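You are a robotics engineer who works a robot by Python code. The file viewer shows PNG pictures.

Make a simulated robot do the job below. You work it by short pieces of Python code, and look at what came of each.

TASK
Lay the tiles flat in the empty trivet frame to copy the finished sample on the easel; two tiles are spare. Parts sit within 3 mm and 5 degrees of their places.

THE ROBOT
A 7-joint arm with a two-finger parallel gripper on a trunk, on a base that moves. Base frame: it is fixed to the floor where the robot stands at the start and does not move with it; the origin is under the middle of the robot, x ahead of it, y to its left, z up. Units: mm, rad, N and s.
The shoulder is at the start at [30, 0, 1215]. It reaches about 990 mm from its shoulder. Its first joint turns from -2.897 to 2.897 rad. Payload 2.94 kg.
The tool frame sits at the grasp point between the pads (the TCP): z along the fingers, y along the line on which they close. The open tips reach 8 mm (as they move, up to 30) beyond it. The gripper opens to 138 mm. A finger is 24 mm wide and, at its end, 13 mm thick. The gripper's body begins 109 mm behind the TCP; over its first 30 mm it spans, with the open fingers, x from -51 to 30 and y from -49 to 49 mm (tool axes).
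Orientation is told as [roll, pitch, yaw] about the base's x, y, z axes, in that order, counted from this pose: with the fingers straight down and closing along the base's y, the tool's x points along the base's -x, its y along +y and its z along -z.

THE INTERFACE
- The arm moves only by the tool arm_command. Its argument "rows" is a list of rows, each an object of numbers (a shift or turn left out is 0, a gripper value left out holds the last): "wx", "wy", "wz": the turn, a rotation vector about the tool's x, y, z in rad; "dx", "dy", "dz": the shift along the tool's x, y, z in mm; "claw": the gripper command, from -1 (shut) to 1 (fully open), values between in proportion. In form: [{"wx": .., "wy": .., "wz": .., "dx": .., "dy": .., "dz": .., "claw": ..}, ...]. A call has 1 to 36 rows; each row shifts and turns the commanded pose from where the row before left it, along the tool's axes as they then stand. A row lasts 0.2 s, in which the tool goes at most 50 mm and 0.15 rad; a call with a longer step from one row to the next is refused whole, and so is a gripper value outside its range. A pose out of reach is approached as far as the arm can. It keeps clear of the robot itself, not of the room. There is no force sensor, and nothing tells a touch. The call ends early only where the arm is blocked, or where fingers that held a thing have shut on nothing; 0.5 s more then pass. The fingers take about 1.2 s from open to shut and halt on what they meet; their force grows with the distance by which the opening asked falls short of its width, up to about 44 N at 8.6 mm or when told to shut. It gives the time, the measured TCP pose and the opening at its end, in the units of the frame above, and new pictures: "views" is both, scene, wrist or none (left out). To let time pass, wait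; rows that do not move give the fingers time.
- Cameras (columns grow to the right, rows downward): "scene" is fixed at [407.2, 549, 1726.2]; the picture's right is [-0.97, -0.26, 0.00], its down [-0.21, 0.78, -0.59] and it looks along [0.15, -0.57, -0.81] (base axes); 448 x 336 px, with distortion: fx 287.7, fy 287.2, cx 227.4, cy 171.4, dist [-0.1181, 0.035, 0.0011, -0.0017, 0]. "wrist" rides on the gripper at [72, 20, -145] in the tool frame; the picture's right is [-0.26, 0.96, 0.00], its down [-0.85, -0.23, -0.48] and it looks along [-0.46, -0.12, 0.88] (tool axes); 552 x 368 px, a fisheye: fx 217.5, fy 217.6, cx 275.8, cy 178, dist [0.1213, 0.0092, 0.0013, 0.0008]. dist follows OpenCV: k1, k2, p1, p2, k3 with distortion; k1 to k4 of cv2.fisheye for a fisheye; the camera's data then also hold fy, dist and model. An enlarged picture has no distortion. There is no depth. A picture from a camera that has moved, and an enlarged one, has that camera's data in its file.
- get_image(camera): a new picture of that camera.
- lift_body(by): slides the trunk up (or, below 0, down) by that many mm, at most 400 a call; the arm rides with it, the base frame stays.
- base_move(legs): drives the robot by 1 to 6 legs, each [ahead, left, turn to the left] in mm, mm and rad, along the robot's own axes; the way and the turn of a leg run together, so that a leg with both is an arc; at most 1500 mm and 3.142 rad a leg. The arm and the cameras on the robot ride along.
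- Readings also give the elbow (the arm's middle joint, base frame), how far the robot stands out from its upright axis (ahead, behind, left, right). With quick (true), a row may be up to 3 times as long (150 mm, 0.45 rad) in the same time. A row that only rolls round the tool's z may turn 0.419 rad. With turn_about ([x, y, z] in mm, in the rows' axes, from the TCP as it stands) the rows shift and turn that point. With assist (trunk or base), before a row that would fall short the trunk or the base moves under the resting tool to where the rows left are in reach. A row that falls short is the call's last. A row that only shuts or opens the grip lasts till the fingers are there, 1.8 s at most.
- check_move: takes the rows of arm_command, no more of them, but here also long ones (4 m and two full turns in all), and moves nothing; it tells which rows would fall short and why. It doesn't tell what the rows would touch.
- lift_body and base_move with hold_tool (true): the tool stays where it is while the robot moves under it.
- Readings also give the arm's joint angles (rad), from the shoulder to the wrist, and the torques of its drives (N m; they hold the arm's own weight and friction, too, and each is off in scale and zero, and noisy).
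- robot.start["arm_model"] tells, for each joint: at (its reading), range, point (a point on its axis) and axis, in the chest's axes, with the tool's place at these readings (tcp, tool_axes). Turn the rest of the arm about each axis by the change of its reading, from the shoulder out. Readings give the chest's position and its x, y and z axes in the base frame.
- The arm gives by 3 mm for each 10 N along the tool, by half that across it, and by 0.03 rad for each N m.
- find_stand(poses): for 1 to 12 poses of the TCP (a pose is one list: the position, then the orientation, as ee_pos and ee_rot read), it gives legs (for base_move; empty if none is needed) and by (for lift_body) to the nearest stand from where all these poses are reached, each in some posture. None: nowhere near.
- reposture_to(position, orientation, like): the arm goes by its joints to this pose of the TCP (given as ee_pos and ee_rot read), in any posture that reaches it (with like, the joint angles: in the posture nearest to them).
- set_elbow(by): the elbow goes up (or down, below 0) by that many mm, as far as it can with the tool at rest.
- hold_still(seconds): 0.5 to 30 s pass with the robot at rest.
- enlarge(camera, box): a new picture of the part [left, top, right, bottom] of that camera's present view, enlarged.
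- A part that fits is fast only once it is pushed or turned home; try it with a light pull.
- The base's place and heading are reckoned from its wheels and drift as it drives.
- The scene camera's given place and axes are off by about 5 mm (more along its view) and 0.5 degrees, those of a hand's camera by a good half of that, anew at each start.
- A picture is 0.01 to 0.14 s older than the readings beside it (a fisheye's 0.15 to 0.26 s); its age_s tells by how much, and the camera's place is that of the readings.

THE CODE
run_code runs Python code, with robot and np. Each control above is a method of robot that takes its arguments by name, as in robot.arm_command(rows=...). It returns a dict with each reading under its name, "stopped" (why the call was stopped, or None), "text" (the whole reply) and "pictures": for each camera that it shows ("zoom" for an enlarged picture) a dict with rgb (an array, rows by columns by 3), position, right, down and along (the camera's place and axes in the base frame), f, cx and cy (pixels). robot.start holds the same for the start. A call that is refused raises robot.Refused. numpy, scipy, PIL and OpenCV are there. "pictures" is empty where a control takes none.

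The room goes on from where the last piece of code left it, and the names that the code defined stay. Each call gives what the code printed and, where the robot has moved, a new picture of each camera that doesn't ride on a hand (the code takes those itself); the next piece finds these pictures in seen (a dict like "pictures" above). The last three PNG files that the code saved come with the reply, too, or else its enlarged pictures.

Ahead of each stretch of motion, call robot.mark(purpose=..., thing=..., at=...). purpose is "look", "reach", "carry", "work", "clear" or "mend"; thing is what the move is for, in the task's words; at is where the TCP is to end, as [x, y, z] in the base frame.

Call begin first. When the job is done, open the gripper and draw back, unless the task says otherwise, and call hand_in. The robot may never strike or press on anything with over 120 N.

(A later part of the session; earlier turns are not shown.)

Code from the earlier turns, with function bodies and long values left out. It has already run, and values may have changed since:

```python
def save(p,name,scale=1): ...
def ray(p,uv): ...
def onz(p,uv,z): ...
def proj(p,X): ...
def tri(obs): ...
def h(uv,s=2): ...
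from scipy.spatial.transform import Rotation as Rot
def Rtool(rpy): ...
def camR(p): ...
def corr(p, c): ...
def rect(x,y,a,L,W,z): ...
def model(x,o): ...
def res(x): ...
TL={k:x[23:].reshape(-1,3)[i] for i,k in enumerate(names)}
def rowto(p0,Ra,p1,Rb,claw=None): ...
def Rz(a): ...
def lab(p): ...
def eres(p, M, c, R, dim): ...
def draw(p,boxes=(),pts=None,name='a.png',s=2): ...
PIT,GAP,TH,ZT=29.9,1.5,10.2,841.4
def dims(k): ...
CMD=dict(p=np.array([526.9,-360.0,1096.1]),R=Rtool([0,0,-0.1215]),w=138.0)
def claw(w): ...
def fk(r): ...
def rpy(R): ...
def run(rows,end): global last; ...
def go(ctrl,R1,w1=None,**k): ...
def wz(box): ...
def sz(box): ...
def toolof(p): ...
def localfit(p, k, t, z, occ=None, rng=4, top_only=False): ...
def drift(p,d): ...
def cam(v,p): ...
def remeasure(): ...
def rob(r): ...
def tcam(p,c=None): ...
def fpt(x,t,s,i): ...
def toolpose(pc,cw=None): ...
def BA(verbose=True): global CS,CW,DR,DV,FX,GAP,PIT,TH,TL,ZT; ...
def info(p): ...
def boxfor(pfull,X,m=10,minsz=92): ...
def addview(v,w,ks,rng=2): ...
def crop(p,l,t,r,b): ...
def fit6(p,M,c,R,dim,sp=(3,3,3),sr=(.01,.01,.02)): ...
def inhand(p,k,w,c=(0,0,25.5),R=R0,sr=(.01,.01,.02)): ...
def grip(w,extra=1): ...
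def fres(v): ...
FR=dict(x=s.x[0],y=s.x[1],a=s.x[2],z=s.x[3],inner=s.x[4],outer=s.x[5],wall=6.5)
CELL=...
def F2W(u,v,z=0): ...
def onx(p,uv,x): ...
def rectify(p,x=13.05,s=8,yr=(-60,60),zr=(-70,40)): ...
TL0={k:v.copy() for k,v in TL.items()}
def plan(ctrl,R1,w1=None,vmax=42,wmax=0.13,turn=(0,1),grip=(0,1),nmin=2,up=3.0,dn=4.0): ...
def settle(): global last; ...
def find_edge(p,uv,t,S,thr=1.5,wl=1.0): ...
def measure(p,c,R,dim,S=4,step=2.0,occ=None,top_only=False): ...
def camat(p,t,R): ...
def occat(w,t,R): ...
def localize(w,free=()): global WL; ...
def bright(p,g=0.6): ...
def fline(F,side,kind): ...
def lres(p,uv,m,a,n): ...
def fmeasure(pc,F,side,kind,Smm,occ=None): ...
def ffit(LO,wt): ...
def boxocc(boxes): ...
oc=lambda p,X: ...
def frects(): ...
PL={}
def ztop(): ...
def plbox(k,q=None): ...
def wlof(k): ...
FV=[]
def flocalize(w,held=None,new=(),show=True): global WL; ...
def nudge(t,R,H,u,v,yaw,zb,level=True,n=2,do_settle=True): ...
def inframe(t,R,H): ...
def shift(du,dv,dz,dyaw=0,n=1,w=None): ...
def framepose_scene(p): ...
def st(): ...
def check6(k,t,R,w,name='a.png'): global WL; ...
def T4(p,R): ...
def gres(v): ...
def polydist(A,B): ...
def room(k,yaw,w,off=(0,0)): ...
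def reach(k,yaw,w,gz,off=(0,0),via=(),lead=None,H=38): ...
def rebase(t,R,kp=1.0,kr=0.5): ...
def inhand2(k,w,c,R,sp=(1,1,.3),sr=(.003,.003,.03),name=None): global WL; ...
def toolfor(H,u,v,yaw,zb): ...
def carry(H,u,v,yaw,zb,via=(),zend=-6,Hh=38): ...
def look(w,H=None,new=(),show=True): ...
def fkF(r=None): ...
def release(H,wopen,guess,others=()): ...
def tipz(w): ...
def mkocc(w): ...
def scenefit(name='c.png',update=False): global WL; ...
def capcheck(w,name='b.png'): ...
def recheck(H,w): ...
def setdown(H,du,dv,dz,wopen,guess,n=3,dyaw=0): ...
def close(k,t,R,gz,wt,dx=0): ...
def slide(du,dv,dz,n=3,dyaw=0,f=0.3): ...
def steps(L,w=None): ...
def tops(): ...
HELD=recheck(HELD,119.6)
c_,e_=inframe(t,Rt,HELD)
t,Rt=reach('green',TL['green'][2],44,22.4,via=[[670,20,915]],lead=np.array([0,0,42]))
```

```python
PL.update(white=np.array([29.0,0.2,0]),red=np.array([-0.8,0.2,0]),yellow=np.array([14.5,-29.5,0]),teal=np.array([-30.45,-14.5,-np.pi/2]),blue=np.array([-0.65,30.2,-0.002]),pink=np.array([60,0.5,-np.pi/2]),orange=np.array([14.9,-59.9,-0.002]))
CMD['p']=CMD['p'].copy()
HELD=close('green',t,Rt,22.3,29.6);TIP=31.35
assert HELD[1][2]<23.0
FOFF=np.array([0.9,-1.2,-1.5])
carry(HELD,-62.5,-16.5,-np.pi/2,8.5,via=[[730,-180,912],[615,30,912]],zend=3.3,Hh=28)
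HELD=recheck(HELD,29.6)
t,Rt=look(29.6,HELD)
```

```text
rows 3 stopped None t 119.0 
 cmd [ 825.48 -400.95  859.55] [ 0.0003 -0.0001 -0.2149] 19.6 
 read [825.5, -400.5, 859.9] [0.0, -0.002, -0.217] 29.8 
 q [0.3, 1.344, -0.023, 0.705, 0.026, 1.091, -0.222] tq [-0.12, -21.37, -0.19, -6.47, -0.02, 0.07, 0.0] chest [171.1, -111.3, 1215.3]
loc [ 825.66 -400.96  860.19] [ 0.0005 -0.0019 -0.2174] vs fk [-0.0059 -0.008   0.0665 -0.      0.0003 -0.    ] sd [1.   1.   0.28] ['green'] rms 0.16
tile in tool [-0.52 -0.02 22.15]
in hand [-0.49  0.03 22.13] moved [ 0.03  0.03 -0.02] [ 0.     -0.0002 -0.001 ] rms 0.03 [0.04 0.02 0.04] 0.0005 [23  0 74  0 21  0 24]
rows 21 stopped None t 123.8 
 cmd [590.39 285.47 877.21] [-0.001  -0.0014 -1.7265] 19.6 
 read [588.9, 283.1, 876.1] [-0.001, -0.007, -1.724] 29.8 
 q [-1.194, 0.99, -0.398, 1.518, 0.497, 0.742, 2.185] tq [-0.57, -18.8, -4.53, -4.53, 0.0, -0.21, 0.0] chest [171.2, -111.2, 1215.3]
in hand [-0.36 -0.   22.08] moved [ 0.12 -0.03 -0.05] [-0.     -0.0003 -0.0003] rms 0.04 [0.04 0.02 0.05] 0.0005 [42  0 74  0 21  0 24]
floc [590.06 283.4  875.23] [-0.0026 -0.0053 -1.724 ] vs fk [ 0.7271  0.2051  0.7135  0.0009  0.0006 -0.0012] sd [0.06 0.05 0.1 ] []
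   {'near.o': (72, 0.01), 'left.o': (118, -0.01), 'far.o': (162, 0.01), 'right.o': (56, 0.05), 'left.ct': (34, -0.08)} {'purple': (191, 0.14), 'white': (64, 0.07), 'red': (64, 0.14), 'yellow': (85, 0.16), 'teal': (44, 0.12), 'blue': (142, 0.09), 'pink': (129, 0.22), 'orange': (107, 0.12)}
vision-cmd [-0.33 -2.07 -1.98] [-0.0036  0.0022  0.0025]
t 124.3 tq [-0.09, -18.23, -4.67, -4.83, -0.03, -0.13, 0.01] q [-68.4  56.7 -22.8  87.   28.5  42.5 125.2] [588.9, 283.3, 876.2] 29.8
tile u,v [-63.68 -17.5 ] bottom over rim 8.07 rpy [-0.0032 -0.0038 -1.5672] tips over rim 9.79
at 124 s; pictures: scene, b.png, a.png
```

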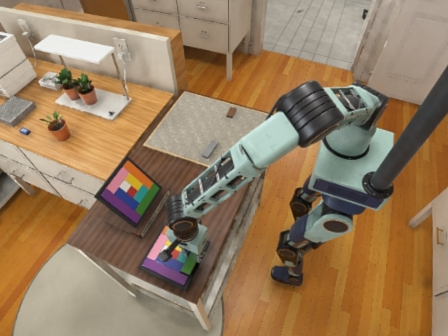

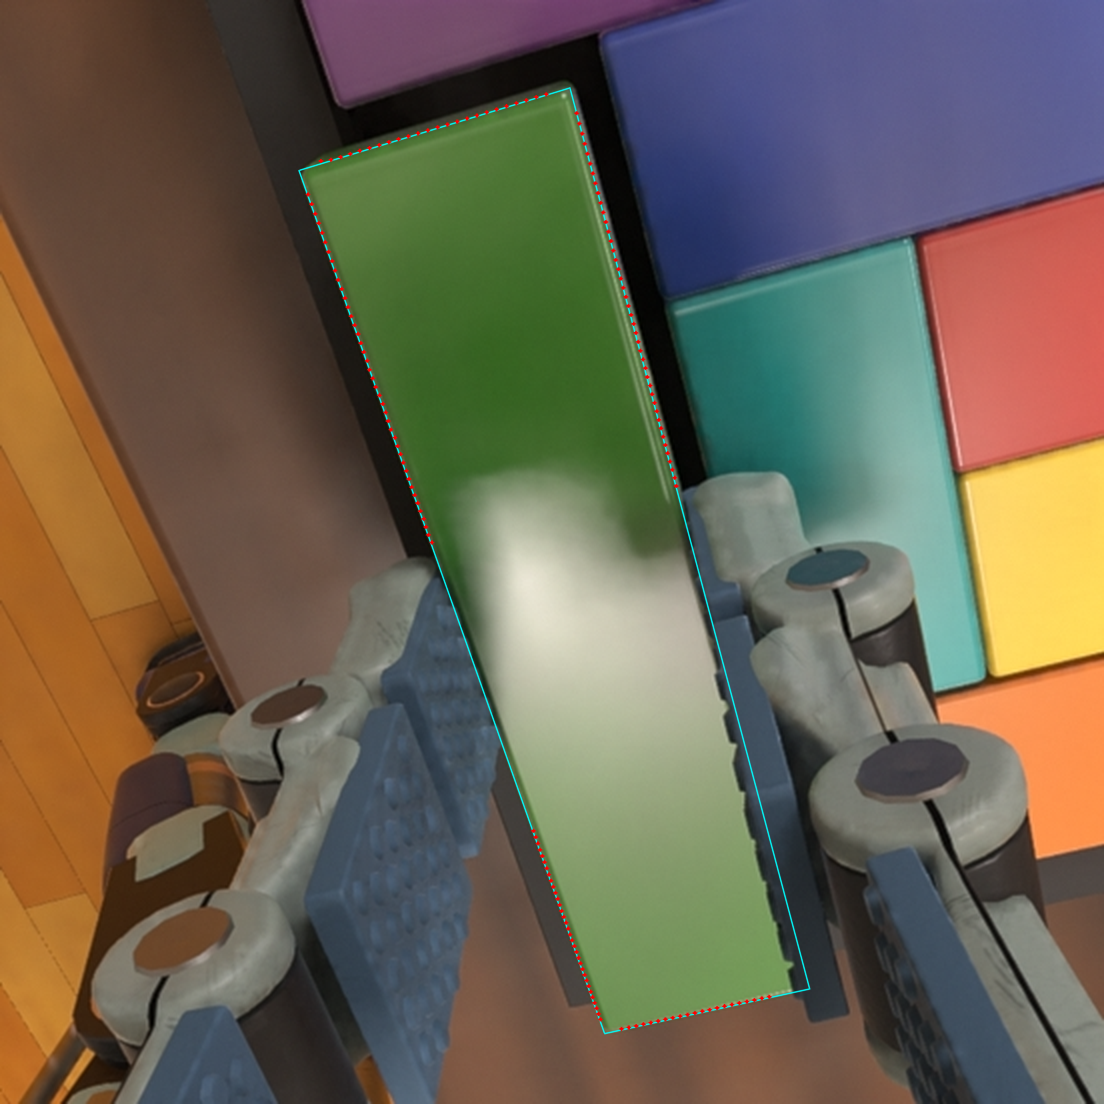

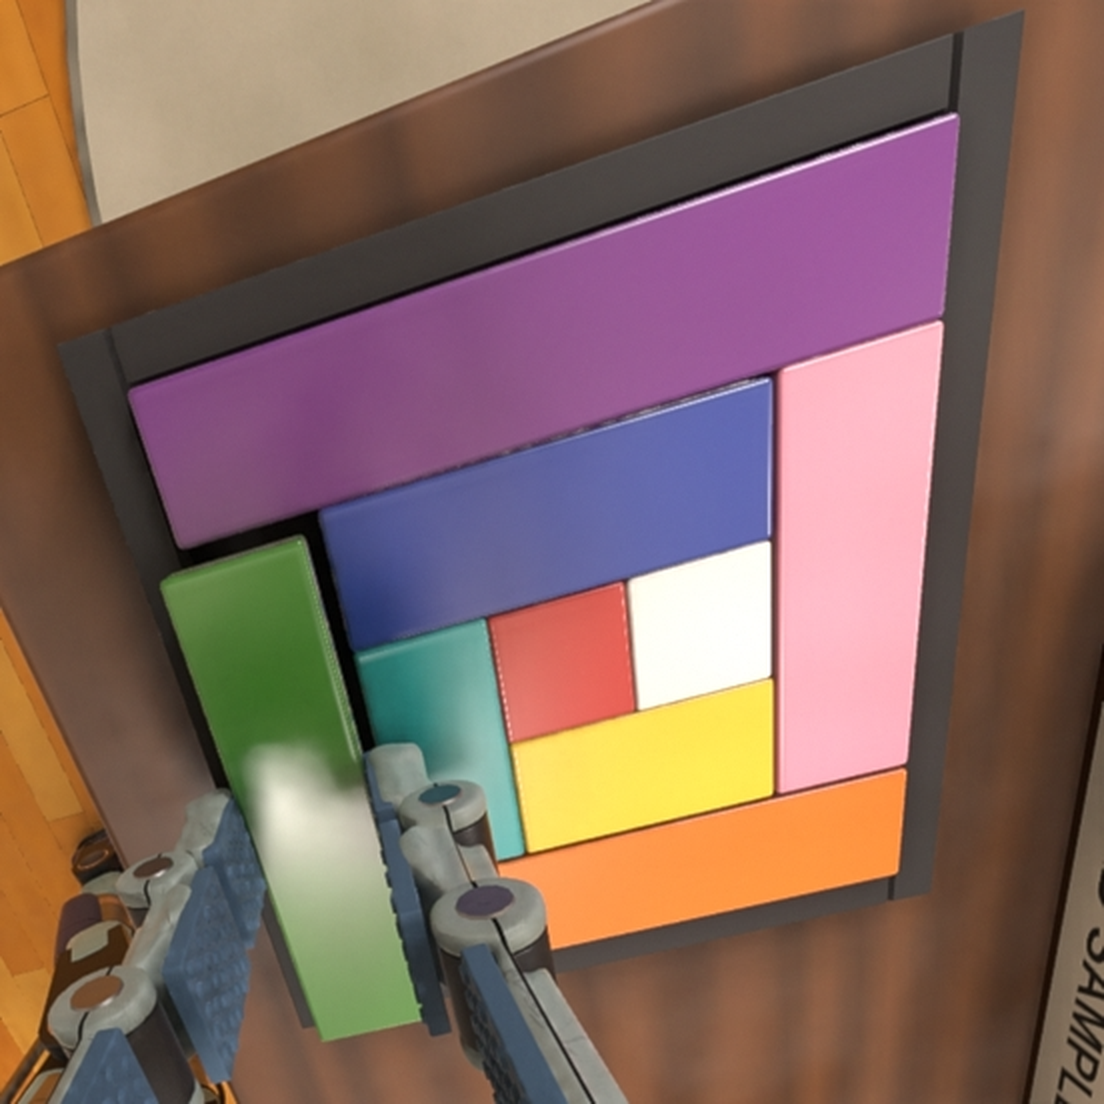

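```python
steps([(1.0,0.8,-2.3,-0.001),(0.5,0.4,-1.6),(0.9,0.7,-0.3),(0.9,0.6,0),(0.5,0.3,0)]);settle()
t,Rt=look(29.6,HELD,new=('blue','teal','orange','pink','red','white','yellow'));c_,e_=inframe(t,Rt,HELD);print({k:v.round(3) for k,v in PL.items()})
recheck(HELD,29.6)
```

```text
rows 5 stopped None t 125.8 
 cmd [594.58 287.65 873.01] [-0.001  -0.0014 -1.7275] 19.6 
 read [595.8, 285.8, 872.1] [-0.001, -0.007, -1.724] 29.8 
 q [-1.185, 1.007, -0.398, 1.492, 0.497, 0.75, 2.185] tq [0.72, -17.66, -5.01, -5.06, -0.12, -0.41, 0.0] chest [171.1, -111.2, 1215.3]
floc [595.03 285.9  871.3 ] [-0.0009 -0.0061 -1.7244] vs fk [-0.5956  0.2898 -0.26   -0.0008  0.0004 -0.0001] sd [0.08 0.05 0.11] [0.299 0.091 0.003 2.    0.163 0.019 0.184 0.149 0.005 0.099 0.189 0.004
 0.134 0.158 0.013 0.13  0.116 0.011 0.175 0.105 0.007]
   {'near.o': (61, -0.01), 'left.o': (118, 0.02), 'left.ct': (125, -0.04), 'far.o': (159, -0.0), 'right.o': (48, -0.0)} {'purple': (184, 0.18), 'white': (64, 0.03), 'red': (61, 0.09), 'yellow': (78, 0.05), 'teal': (16, 0.03), 'blue': (94, 0.11), 'pink': (115, 0.09), 'orange': (98, 0.07)}
vision-cmd [ 0.45 -1.75 -1.71] [-0.0047  0.0006  0.0031]
t 126.3 tq [0.42, -17.92, -5.29, -4.66, -0.15, -0.58, 0.01] q [-67.9  57.7 -22.8  85.4  28.5  43.  125.3] [595.8, 285.9, 872.1] 29.8
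tile u,v [-59.12 -14.28] bottom over rim 4.14 rpy [-0.0014 -0.0046 -1.5676] tips over rim 5.85
tile u,v [-59.12 -14.28] bottom over rim 4.14 rpy [-0.0014 -0.0046 -1.5676] tips over rim 5.85
{'purple': array([-0.48 , 60.613, -0.001]), 'white': array([29.572,  0.477,  0.001]), 'red': array([-0.025,  0.444,  0.002]), 'yellow': array([ 14.982, -28.99 ,   0.007]), 'teal': array([-30.452, -13.836,  -1.567]), 'blue': array([-0.242, 30.515, -0.015]), 'pink': array([60.002,  0.719, -1.576]), 'orange': array([ 15.413, -59.432,  -0.004])}
in hand [-0.36 -0.02 22.05] moved [ 0.01 -0.02 -0.03] [ 0.     -0.0003  0.0004] rms 0.04 [0.04 0.02 0.05] 0.0005 [42  0 74  0 21  0 24]
at 126 s; pictures: scene, a.png, b.png
```

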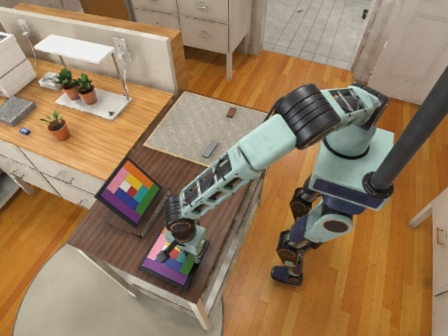

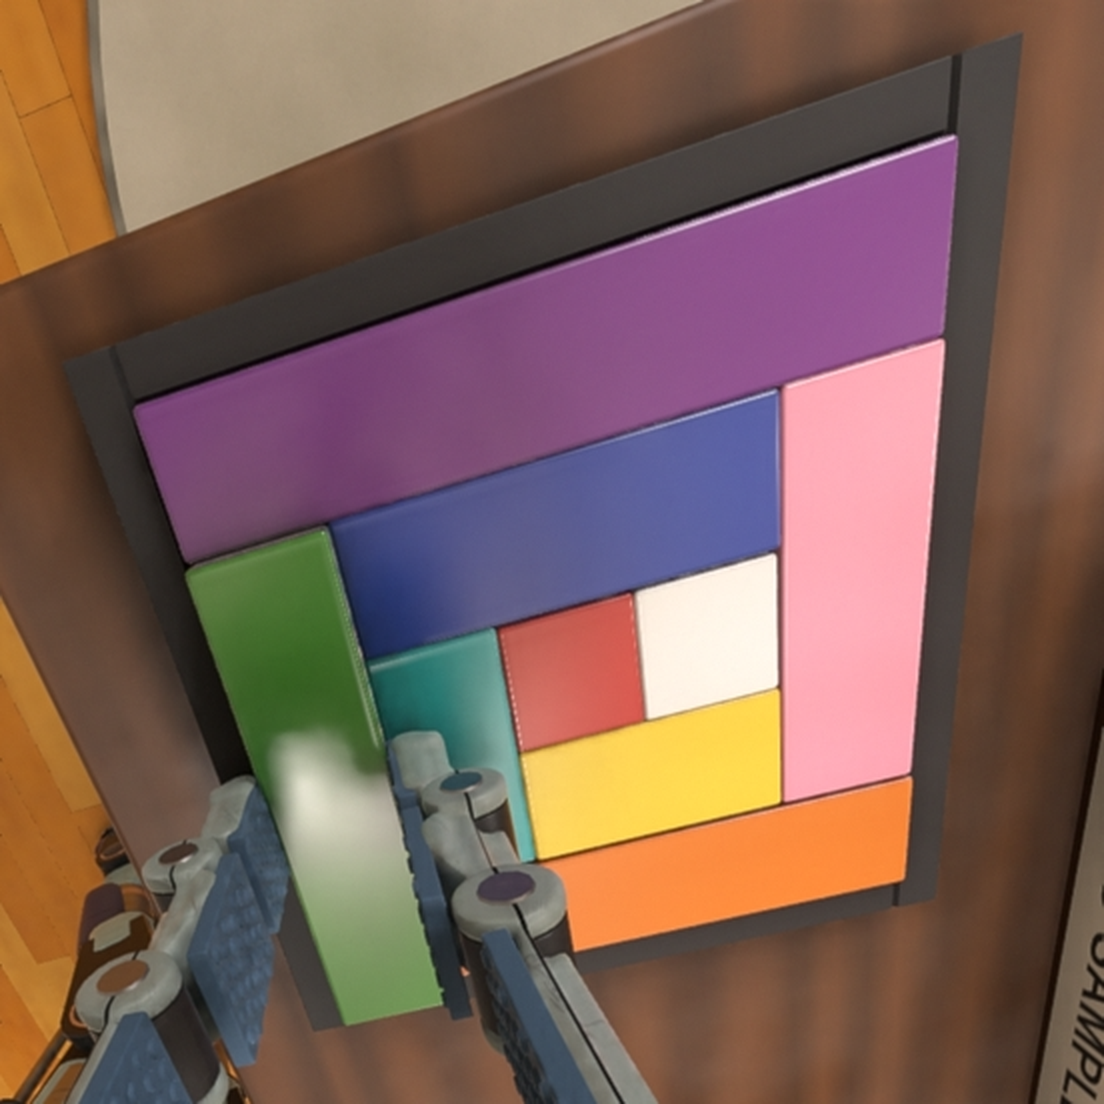

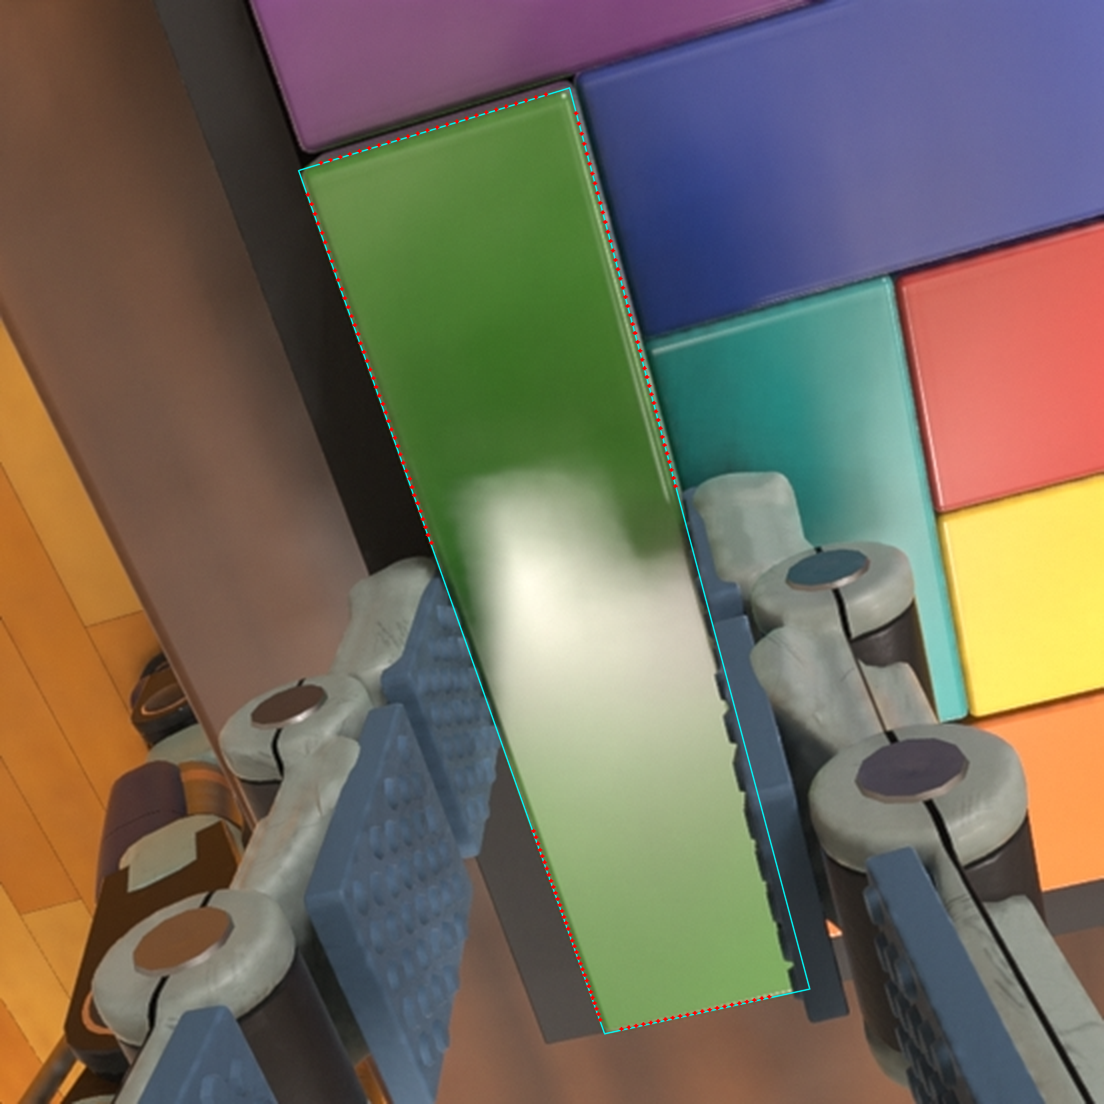

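```python
PL['teal']=np.array([-29.6,-14.2,-np.pi/2]);PL['blue']=np.array([0.3,30.5,0])
steps([(-0.4,-0.2,-0.4),(-0.2,-0.1,-0.1)]);settle()
t,Rt=look(29.6,HELD);c_,e_=inframe(t,Rt,HELD)
if -60.4<c_[0]<-59.0 and -15.4<c_[1]<-13.9 and c_[2]-TH<4.4:
    t,Rt=release(HELD,37,[c_[0],c_[1],e_[2]])
```

```text
rows 2 stopped None t 126.7 
 cmd [593.94 287.44 872.51] [-0.001  -0.0014 -1.7275] 19.6 
 read [595.7, 285.9, 872.1] [0.001, -0.007, -1.724] 29.8 
 q [-1.185, 1.007, -0.398, 1.491, 0.497, 0.749, 2.187] tq [-0.02, -17.07, -5.08, -4.36, -0.12, -0.61, 0.04] chest [170.9, -111.4, 1215.3]
floc [594.82 285.72 870.69] [-0.0003 -0.006  -1.7254] vs fk [-0.0621  0.3566  0.7068 -0.0003 -0.0004 -0.0015] sd [0.06 0.04 0.09] []
   {'near.o': (61, -0.0), 'left.o': (119, 0.02), 'left.ct': (125, -0.04), 'far.o': (159, -0.01), 'right.o': (48, -0.02)} {'purple': (178, 0.15), 'white': (64, 0.04), 'red': (61, 0.11), 'yellow': (78, 0.09), 'teal': (23, 0.12), 'blue': (99, 0.39), 'pink': (123, 0.07), 'orange': (88, 0.12)}
vision-cmd [ 0.88 -1.72 -1.81] [-0.0047 -0.      0.0021]
t 127.2 tq [0.39, -18.03, -4.82, -4.66, -0.12, -0.47, -0.04] q [-67.9  57.8 -22.7  85.5  28.5  42.8 125.3] [594.0, 286.0, 872.4] 29.8
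tile u,v [-59.29 -14.49] bottom over rim 3.54 rpy [-0.0008 -0.0045 -1.5687] tips over rim 5.25
tile u,v [-59.29 -14.49] bottom over rim 3.54 rpy [-0.0008 -0.0045 -1.5687] tips over rim 5.25
rows 2 stopped None t 128.0 
 cmd [593.94 287.44 872.51] [-0.001  -0.0014 -1.7275] 37 
 read [594.0, 286.1, 872.5] [0.002, -0.004, -1.726] 36.5 
 q [-1.187, 1.007, -0.396, 1.496, 0.499, 0.744, 2.187] tq [0.05, -17.25, -4.5, -3.95, -0.12, -0.33, 0.0] chest [170.9, -111.4, 1215.3]
floc [594.88 285.75 870.74] [ 0.0008 -0.0045 -1.7257] vs fk [ 0.6741 -0.0229  0.6146 -0.0006 -0.0004 -0.0011] sd [0.05 0.04 0.07] [0.103 0.141 0.003]
   {'near.o': (70, 0.0), 'left.o': (117, 0.02), 'left.ct': (125, -0.04), 'right.o': (65, -0.02), 'far.o': (159, -0.01)} {'purple': (212, 0.19), 'white': (33, 0.07), 'red': (37, 0.19), 'yellow': (55, 0.14), 'teal': (20, 0.64), 'blue': (111, 0.35), 'pink': (84, 0.14), 'orange': (83, 0.13), 'green': (123, 0.13)}
vision-cmd [ 0.94 -1.69 -1.77] [-0.0034 -0.0013  0.0019]
t 128.0 tq [0.05, -17.25, -4.5, -3.95, -0.12, -0.33, 0.0] q [-68.   57.7 -22.7  85.7  28.6  42.6 125.3] [594.0, 286.1, 872.5] 36.5
{'purple': array([-0.48 , 60.613, -0.001]), 'white': array([29.572,  0.477,  0.001]), 'red': array([-0.025,  0.444,  0.002]), 'yellow': array([ 14.982, -28.99 ,   0.007]), 'teal': array([-29.6  , -14.2  ,  -1.571]), 'blue': array([ 0.3, 30.5,  0. ]), 'pink': array([60.002,  0.719, -1.576]), 'orange': array([ 15.413, -59.432,  -0.004]), 'green': array([-59.859, -14.503,  -1.559])}
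at 128 s; pictures: scene, a.png
```

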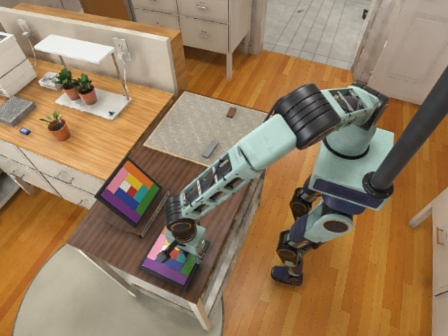

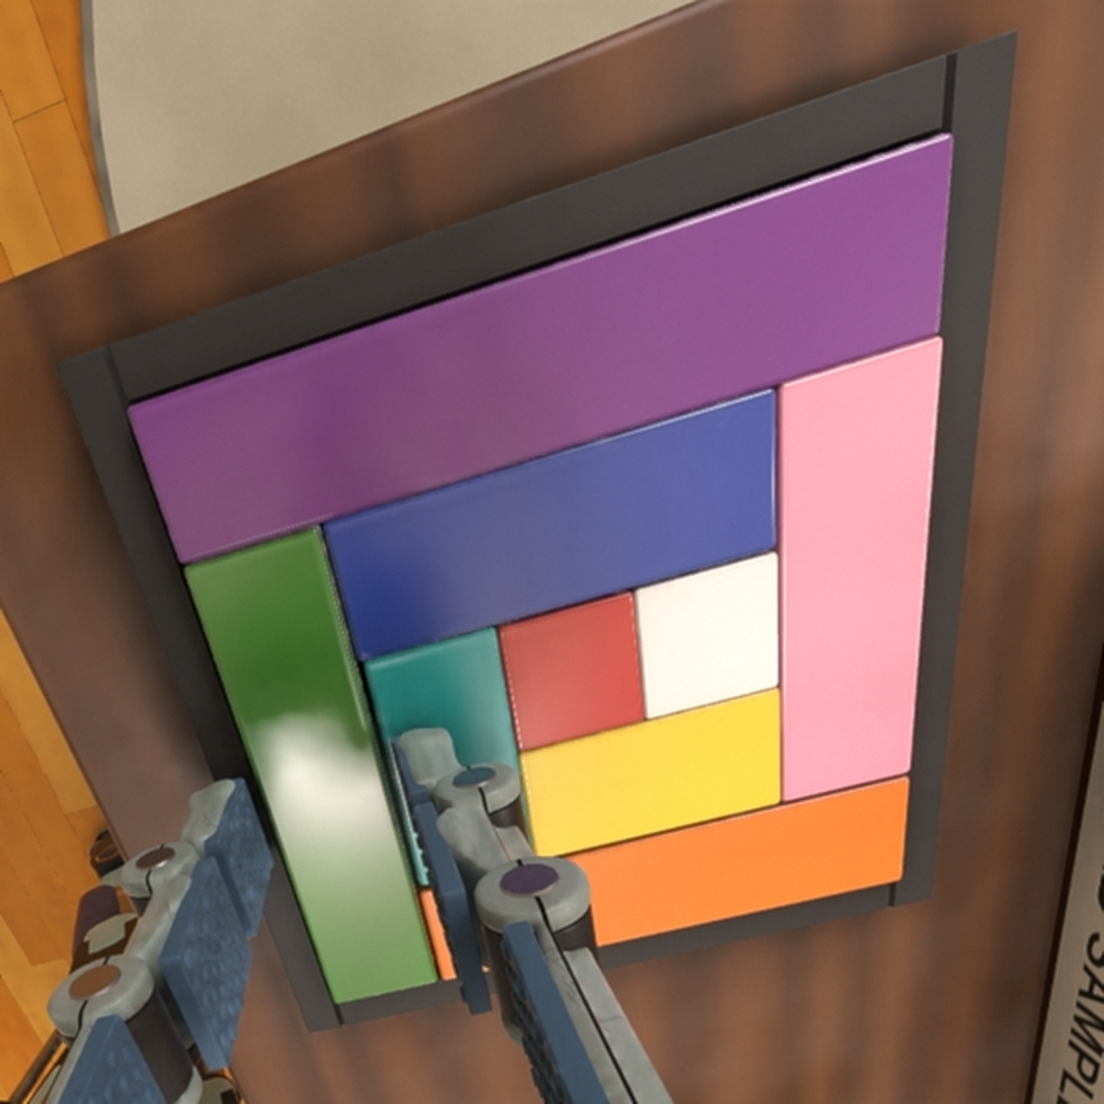

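```python
endp=[560.,170.,1010.]
robot.mark(purpose='clear',thing='trivet frame',at=endp)
go([CMD['p']+[0,0,80],endp],CMD['R'],138,grip=(0.1,0.9));settle()
PL['teal']=np.array([-29.6,-14.2,-np.pi/2])
o=scenefit()
t,Rt=look(138,new=tuple(PL))
for k in PL:
    n=np.array(CELL[k],float);f=lambda q:((q[:2]-n[:2]).round(1),round(float(np.degrees((q[2]-n[2]+np.pi/2)%np.pi-np.pi/2)),1))
    print(k,'scene',*f(o[k]),'wrist',*f(PL[k]))
zz=sz([85,150,225,300]);save(zz,'b.png',3)
pm=cam('s',sz([195,100,270,165]))
for k in('grey','brown'):
    WL=0.6;print(k,'moved',localfit(pm,k,TL0[k],ZT,rng=0)[0]-TL0[k])
```

```text
rows 8 stopped None t 130.0 
 cmd [ 560.  170. 1010.] [-0.001  -0.0014 -1.7275] 138 
 read [560.9, 169.4, 1007.3] [0.0, -0.004, -1.726] 137.3 
 q [-1.213, 0.545, -0.518, 1.922, 0.372, 0.775, 2.087] tq [-0.65, -12.73, -3.75, -5.18, -0.12, -0.05, 0.06] chest [171.1, -111.2, 1215.3]
scene {'purple': [-0.326, 60.621, -0.005], 'white': [30.726, 0.329, -0.004], 'red': [1.002, 0.506, -0.003], 'yellow': [16.179, -29.35, -0.004], 'teal': [-28.412, -14.137, -1.576], 'blue': [0.427, 30.794, -0.005], 'pink': [60.652, 1.184, -1.572], 'orange': [15.452, -60.216, -0.001], 'green': [-60.123, -14.577, -1.572]}
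{'right': (97, array([-0.01,  0.04,  0.08])), 'near': (97, array([-0.11, -0.06, -0.01])), 'far': (97, array([0.01, 0.05, 0.07])), 'left': (97, array([-0.01,  0.05,  0.1 ]))}
Traceback (most recent call last):
  File "code82", line 6, in <module>
    t,Rt=look(138,new=tuple(PL))
         ~~~~^^^^^^^^^^^^^^^^^^^
  File "code57", line 11, in look
    t,R=flocalize(w,H,new=new,show=show);print('vision-cmd',(t-CMD['p']).round(2),Rot.from_matrix(R@CMD['R'].T).as_rotvec());st()
        ~~~~~~~~~^^^^^^^^^^^^^^^^^^^^^^^
  File "code41", line 17, in flocalize
    c,Q,d=plbox(k);X=rect(c[0],c[1],FR['a']+PL[k][2],d[0],d[1],c[2]);tp[k]=wz(boxfor(wf,X,minsz=70))
                                                                           ~~^^^^^^^^^^^^^^^^^^^^^^^
  File "code14", line 1, in wz
    def wz(box): return robot.enlarge(camera='wrist',box=[int(b) for b in box])['pictures']['zoom']
                        ~~~~~~~~~~~~~^^^^^^^^^^^^^^^^^^^^^^^^^^^^^^^^^^^^^^^^^^
Refused: the box must be [left, top, right, bottom]
at 131 s; pictures: scene, c.png
```

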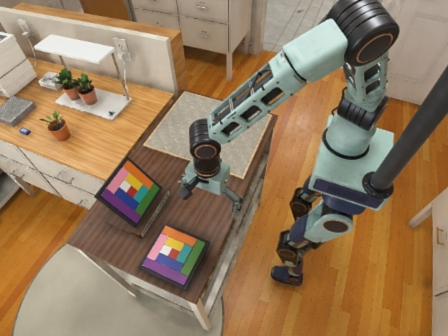

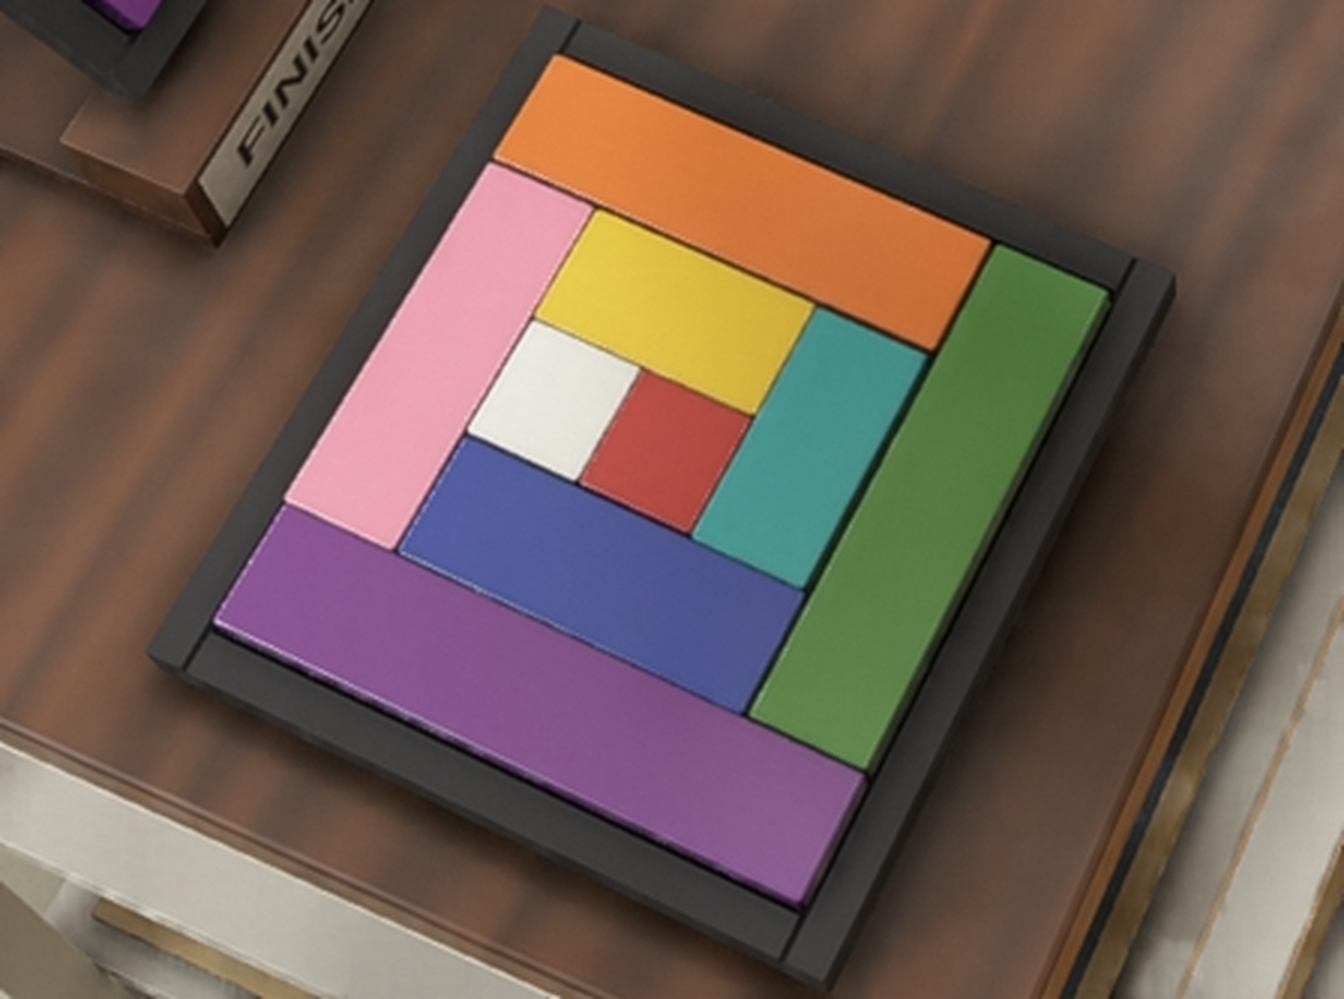

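```python
for k in PL:
    n=np.array(CELL[k],float);q=o[k];print(k,'off mm %.1f'%np.linalg.norm(q[:2]-n[:2]),'deg %.1f'%np.degrees((q[2]-n[2]+np.pi/2)%np.pi-np.pi/2))
PL.update(o)
save(sz([85,150,225,300]),'a.png',3)
wf=robot.get_image(camera='wrist')['pictures']['wrist']
save(wz(boxfor(wf,frects()[1])),'b.png',2)
fv=FV[-1];p,k,M=[x for x in fv['T'] if x[1]=='green'][0];c,Q,d=plbox('green');pc=camat(p,fv['t'],fv['R'])
c,Q,e,sd=fit6(pc,M,c,Q,d,sr=(.01,.03,.02));print('green 6dof',(Rz(FR['a']).T@(c-F2W(0,0,TH-FR['wall']))).round(2),Rot.from_matrix(Rz(FR['a']).T@Q).as_euler('xyz'))
save(wf,'c.png',2)
```

```text
purple off mm 0.7 deg -0.3
white off mm 0.8 deg -0.2
red off mm 1.1 deg -0.2
yellow off mm 1.3 deg -0.2
teal off mm 1.8 deg -0.3
blue off mm 0.9 deg -0.3
pink off mm 1.4 deg -0.1
orange off mm 0.5 deg -0.1
green off mm 0.4 deg -0.1
green 6dof [-59.83 -14.4    0.41] [ 0.0048  0.003  -1.5598]
at 131 s; pictures: a.png, b.png, c.png
```

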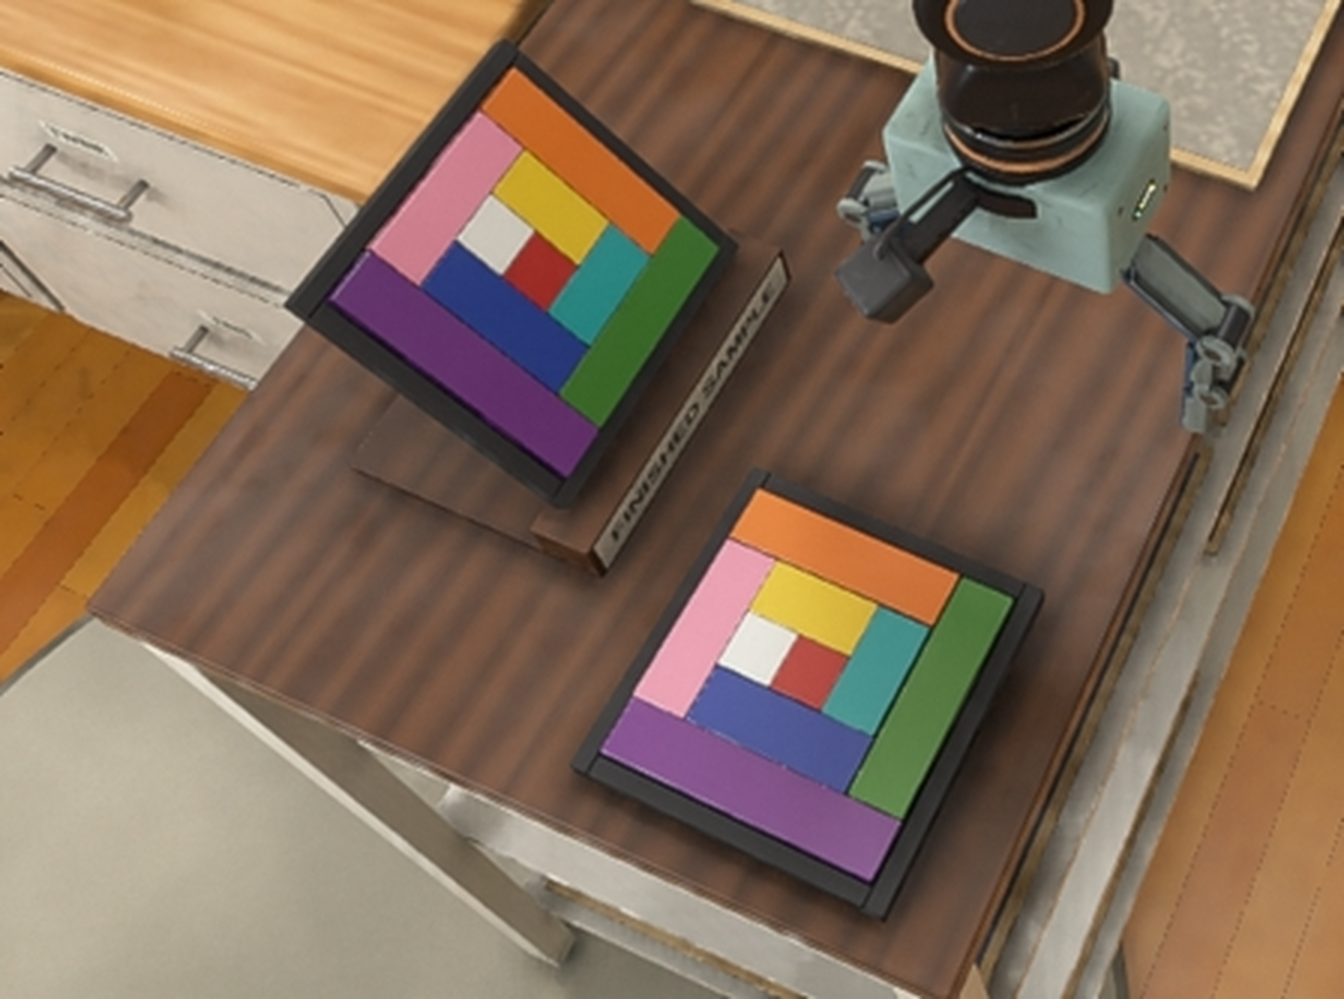

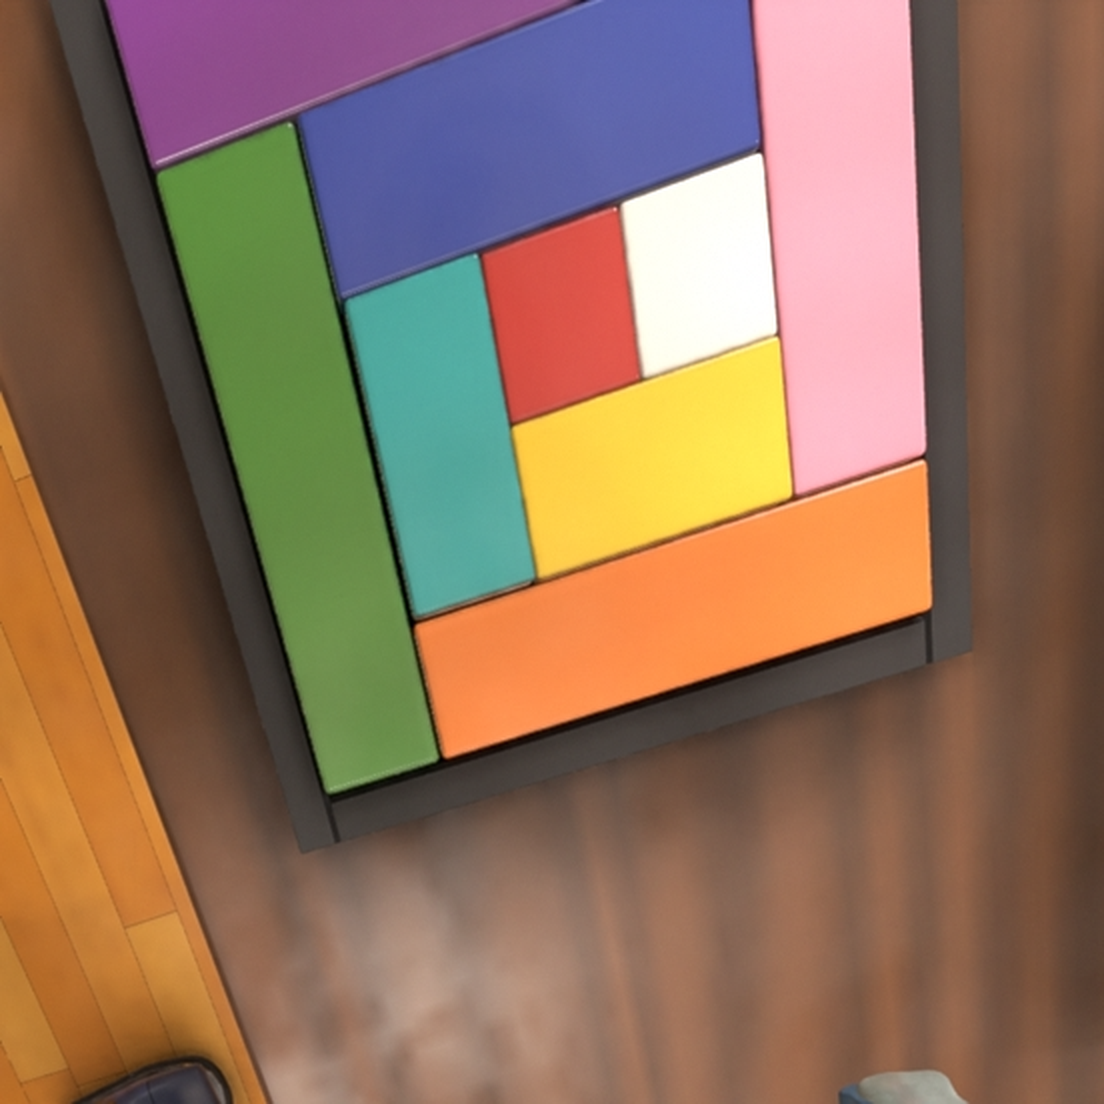

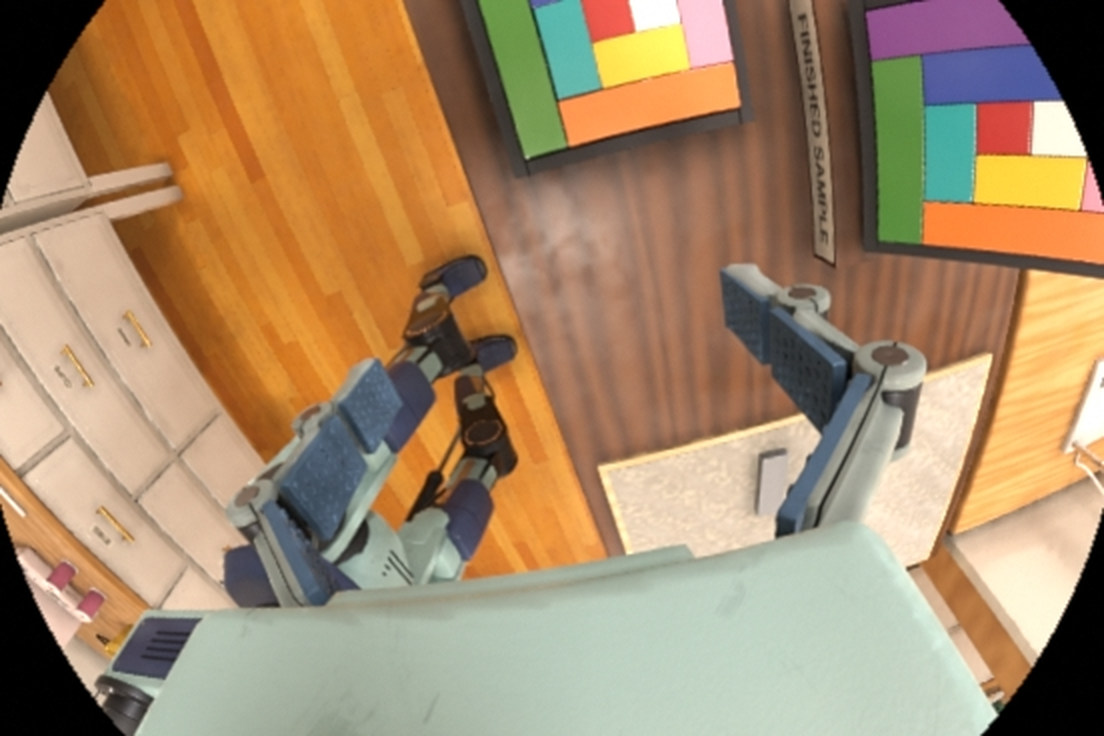

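Request:
hand_in()

```text
Handed in.
```

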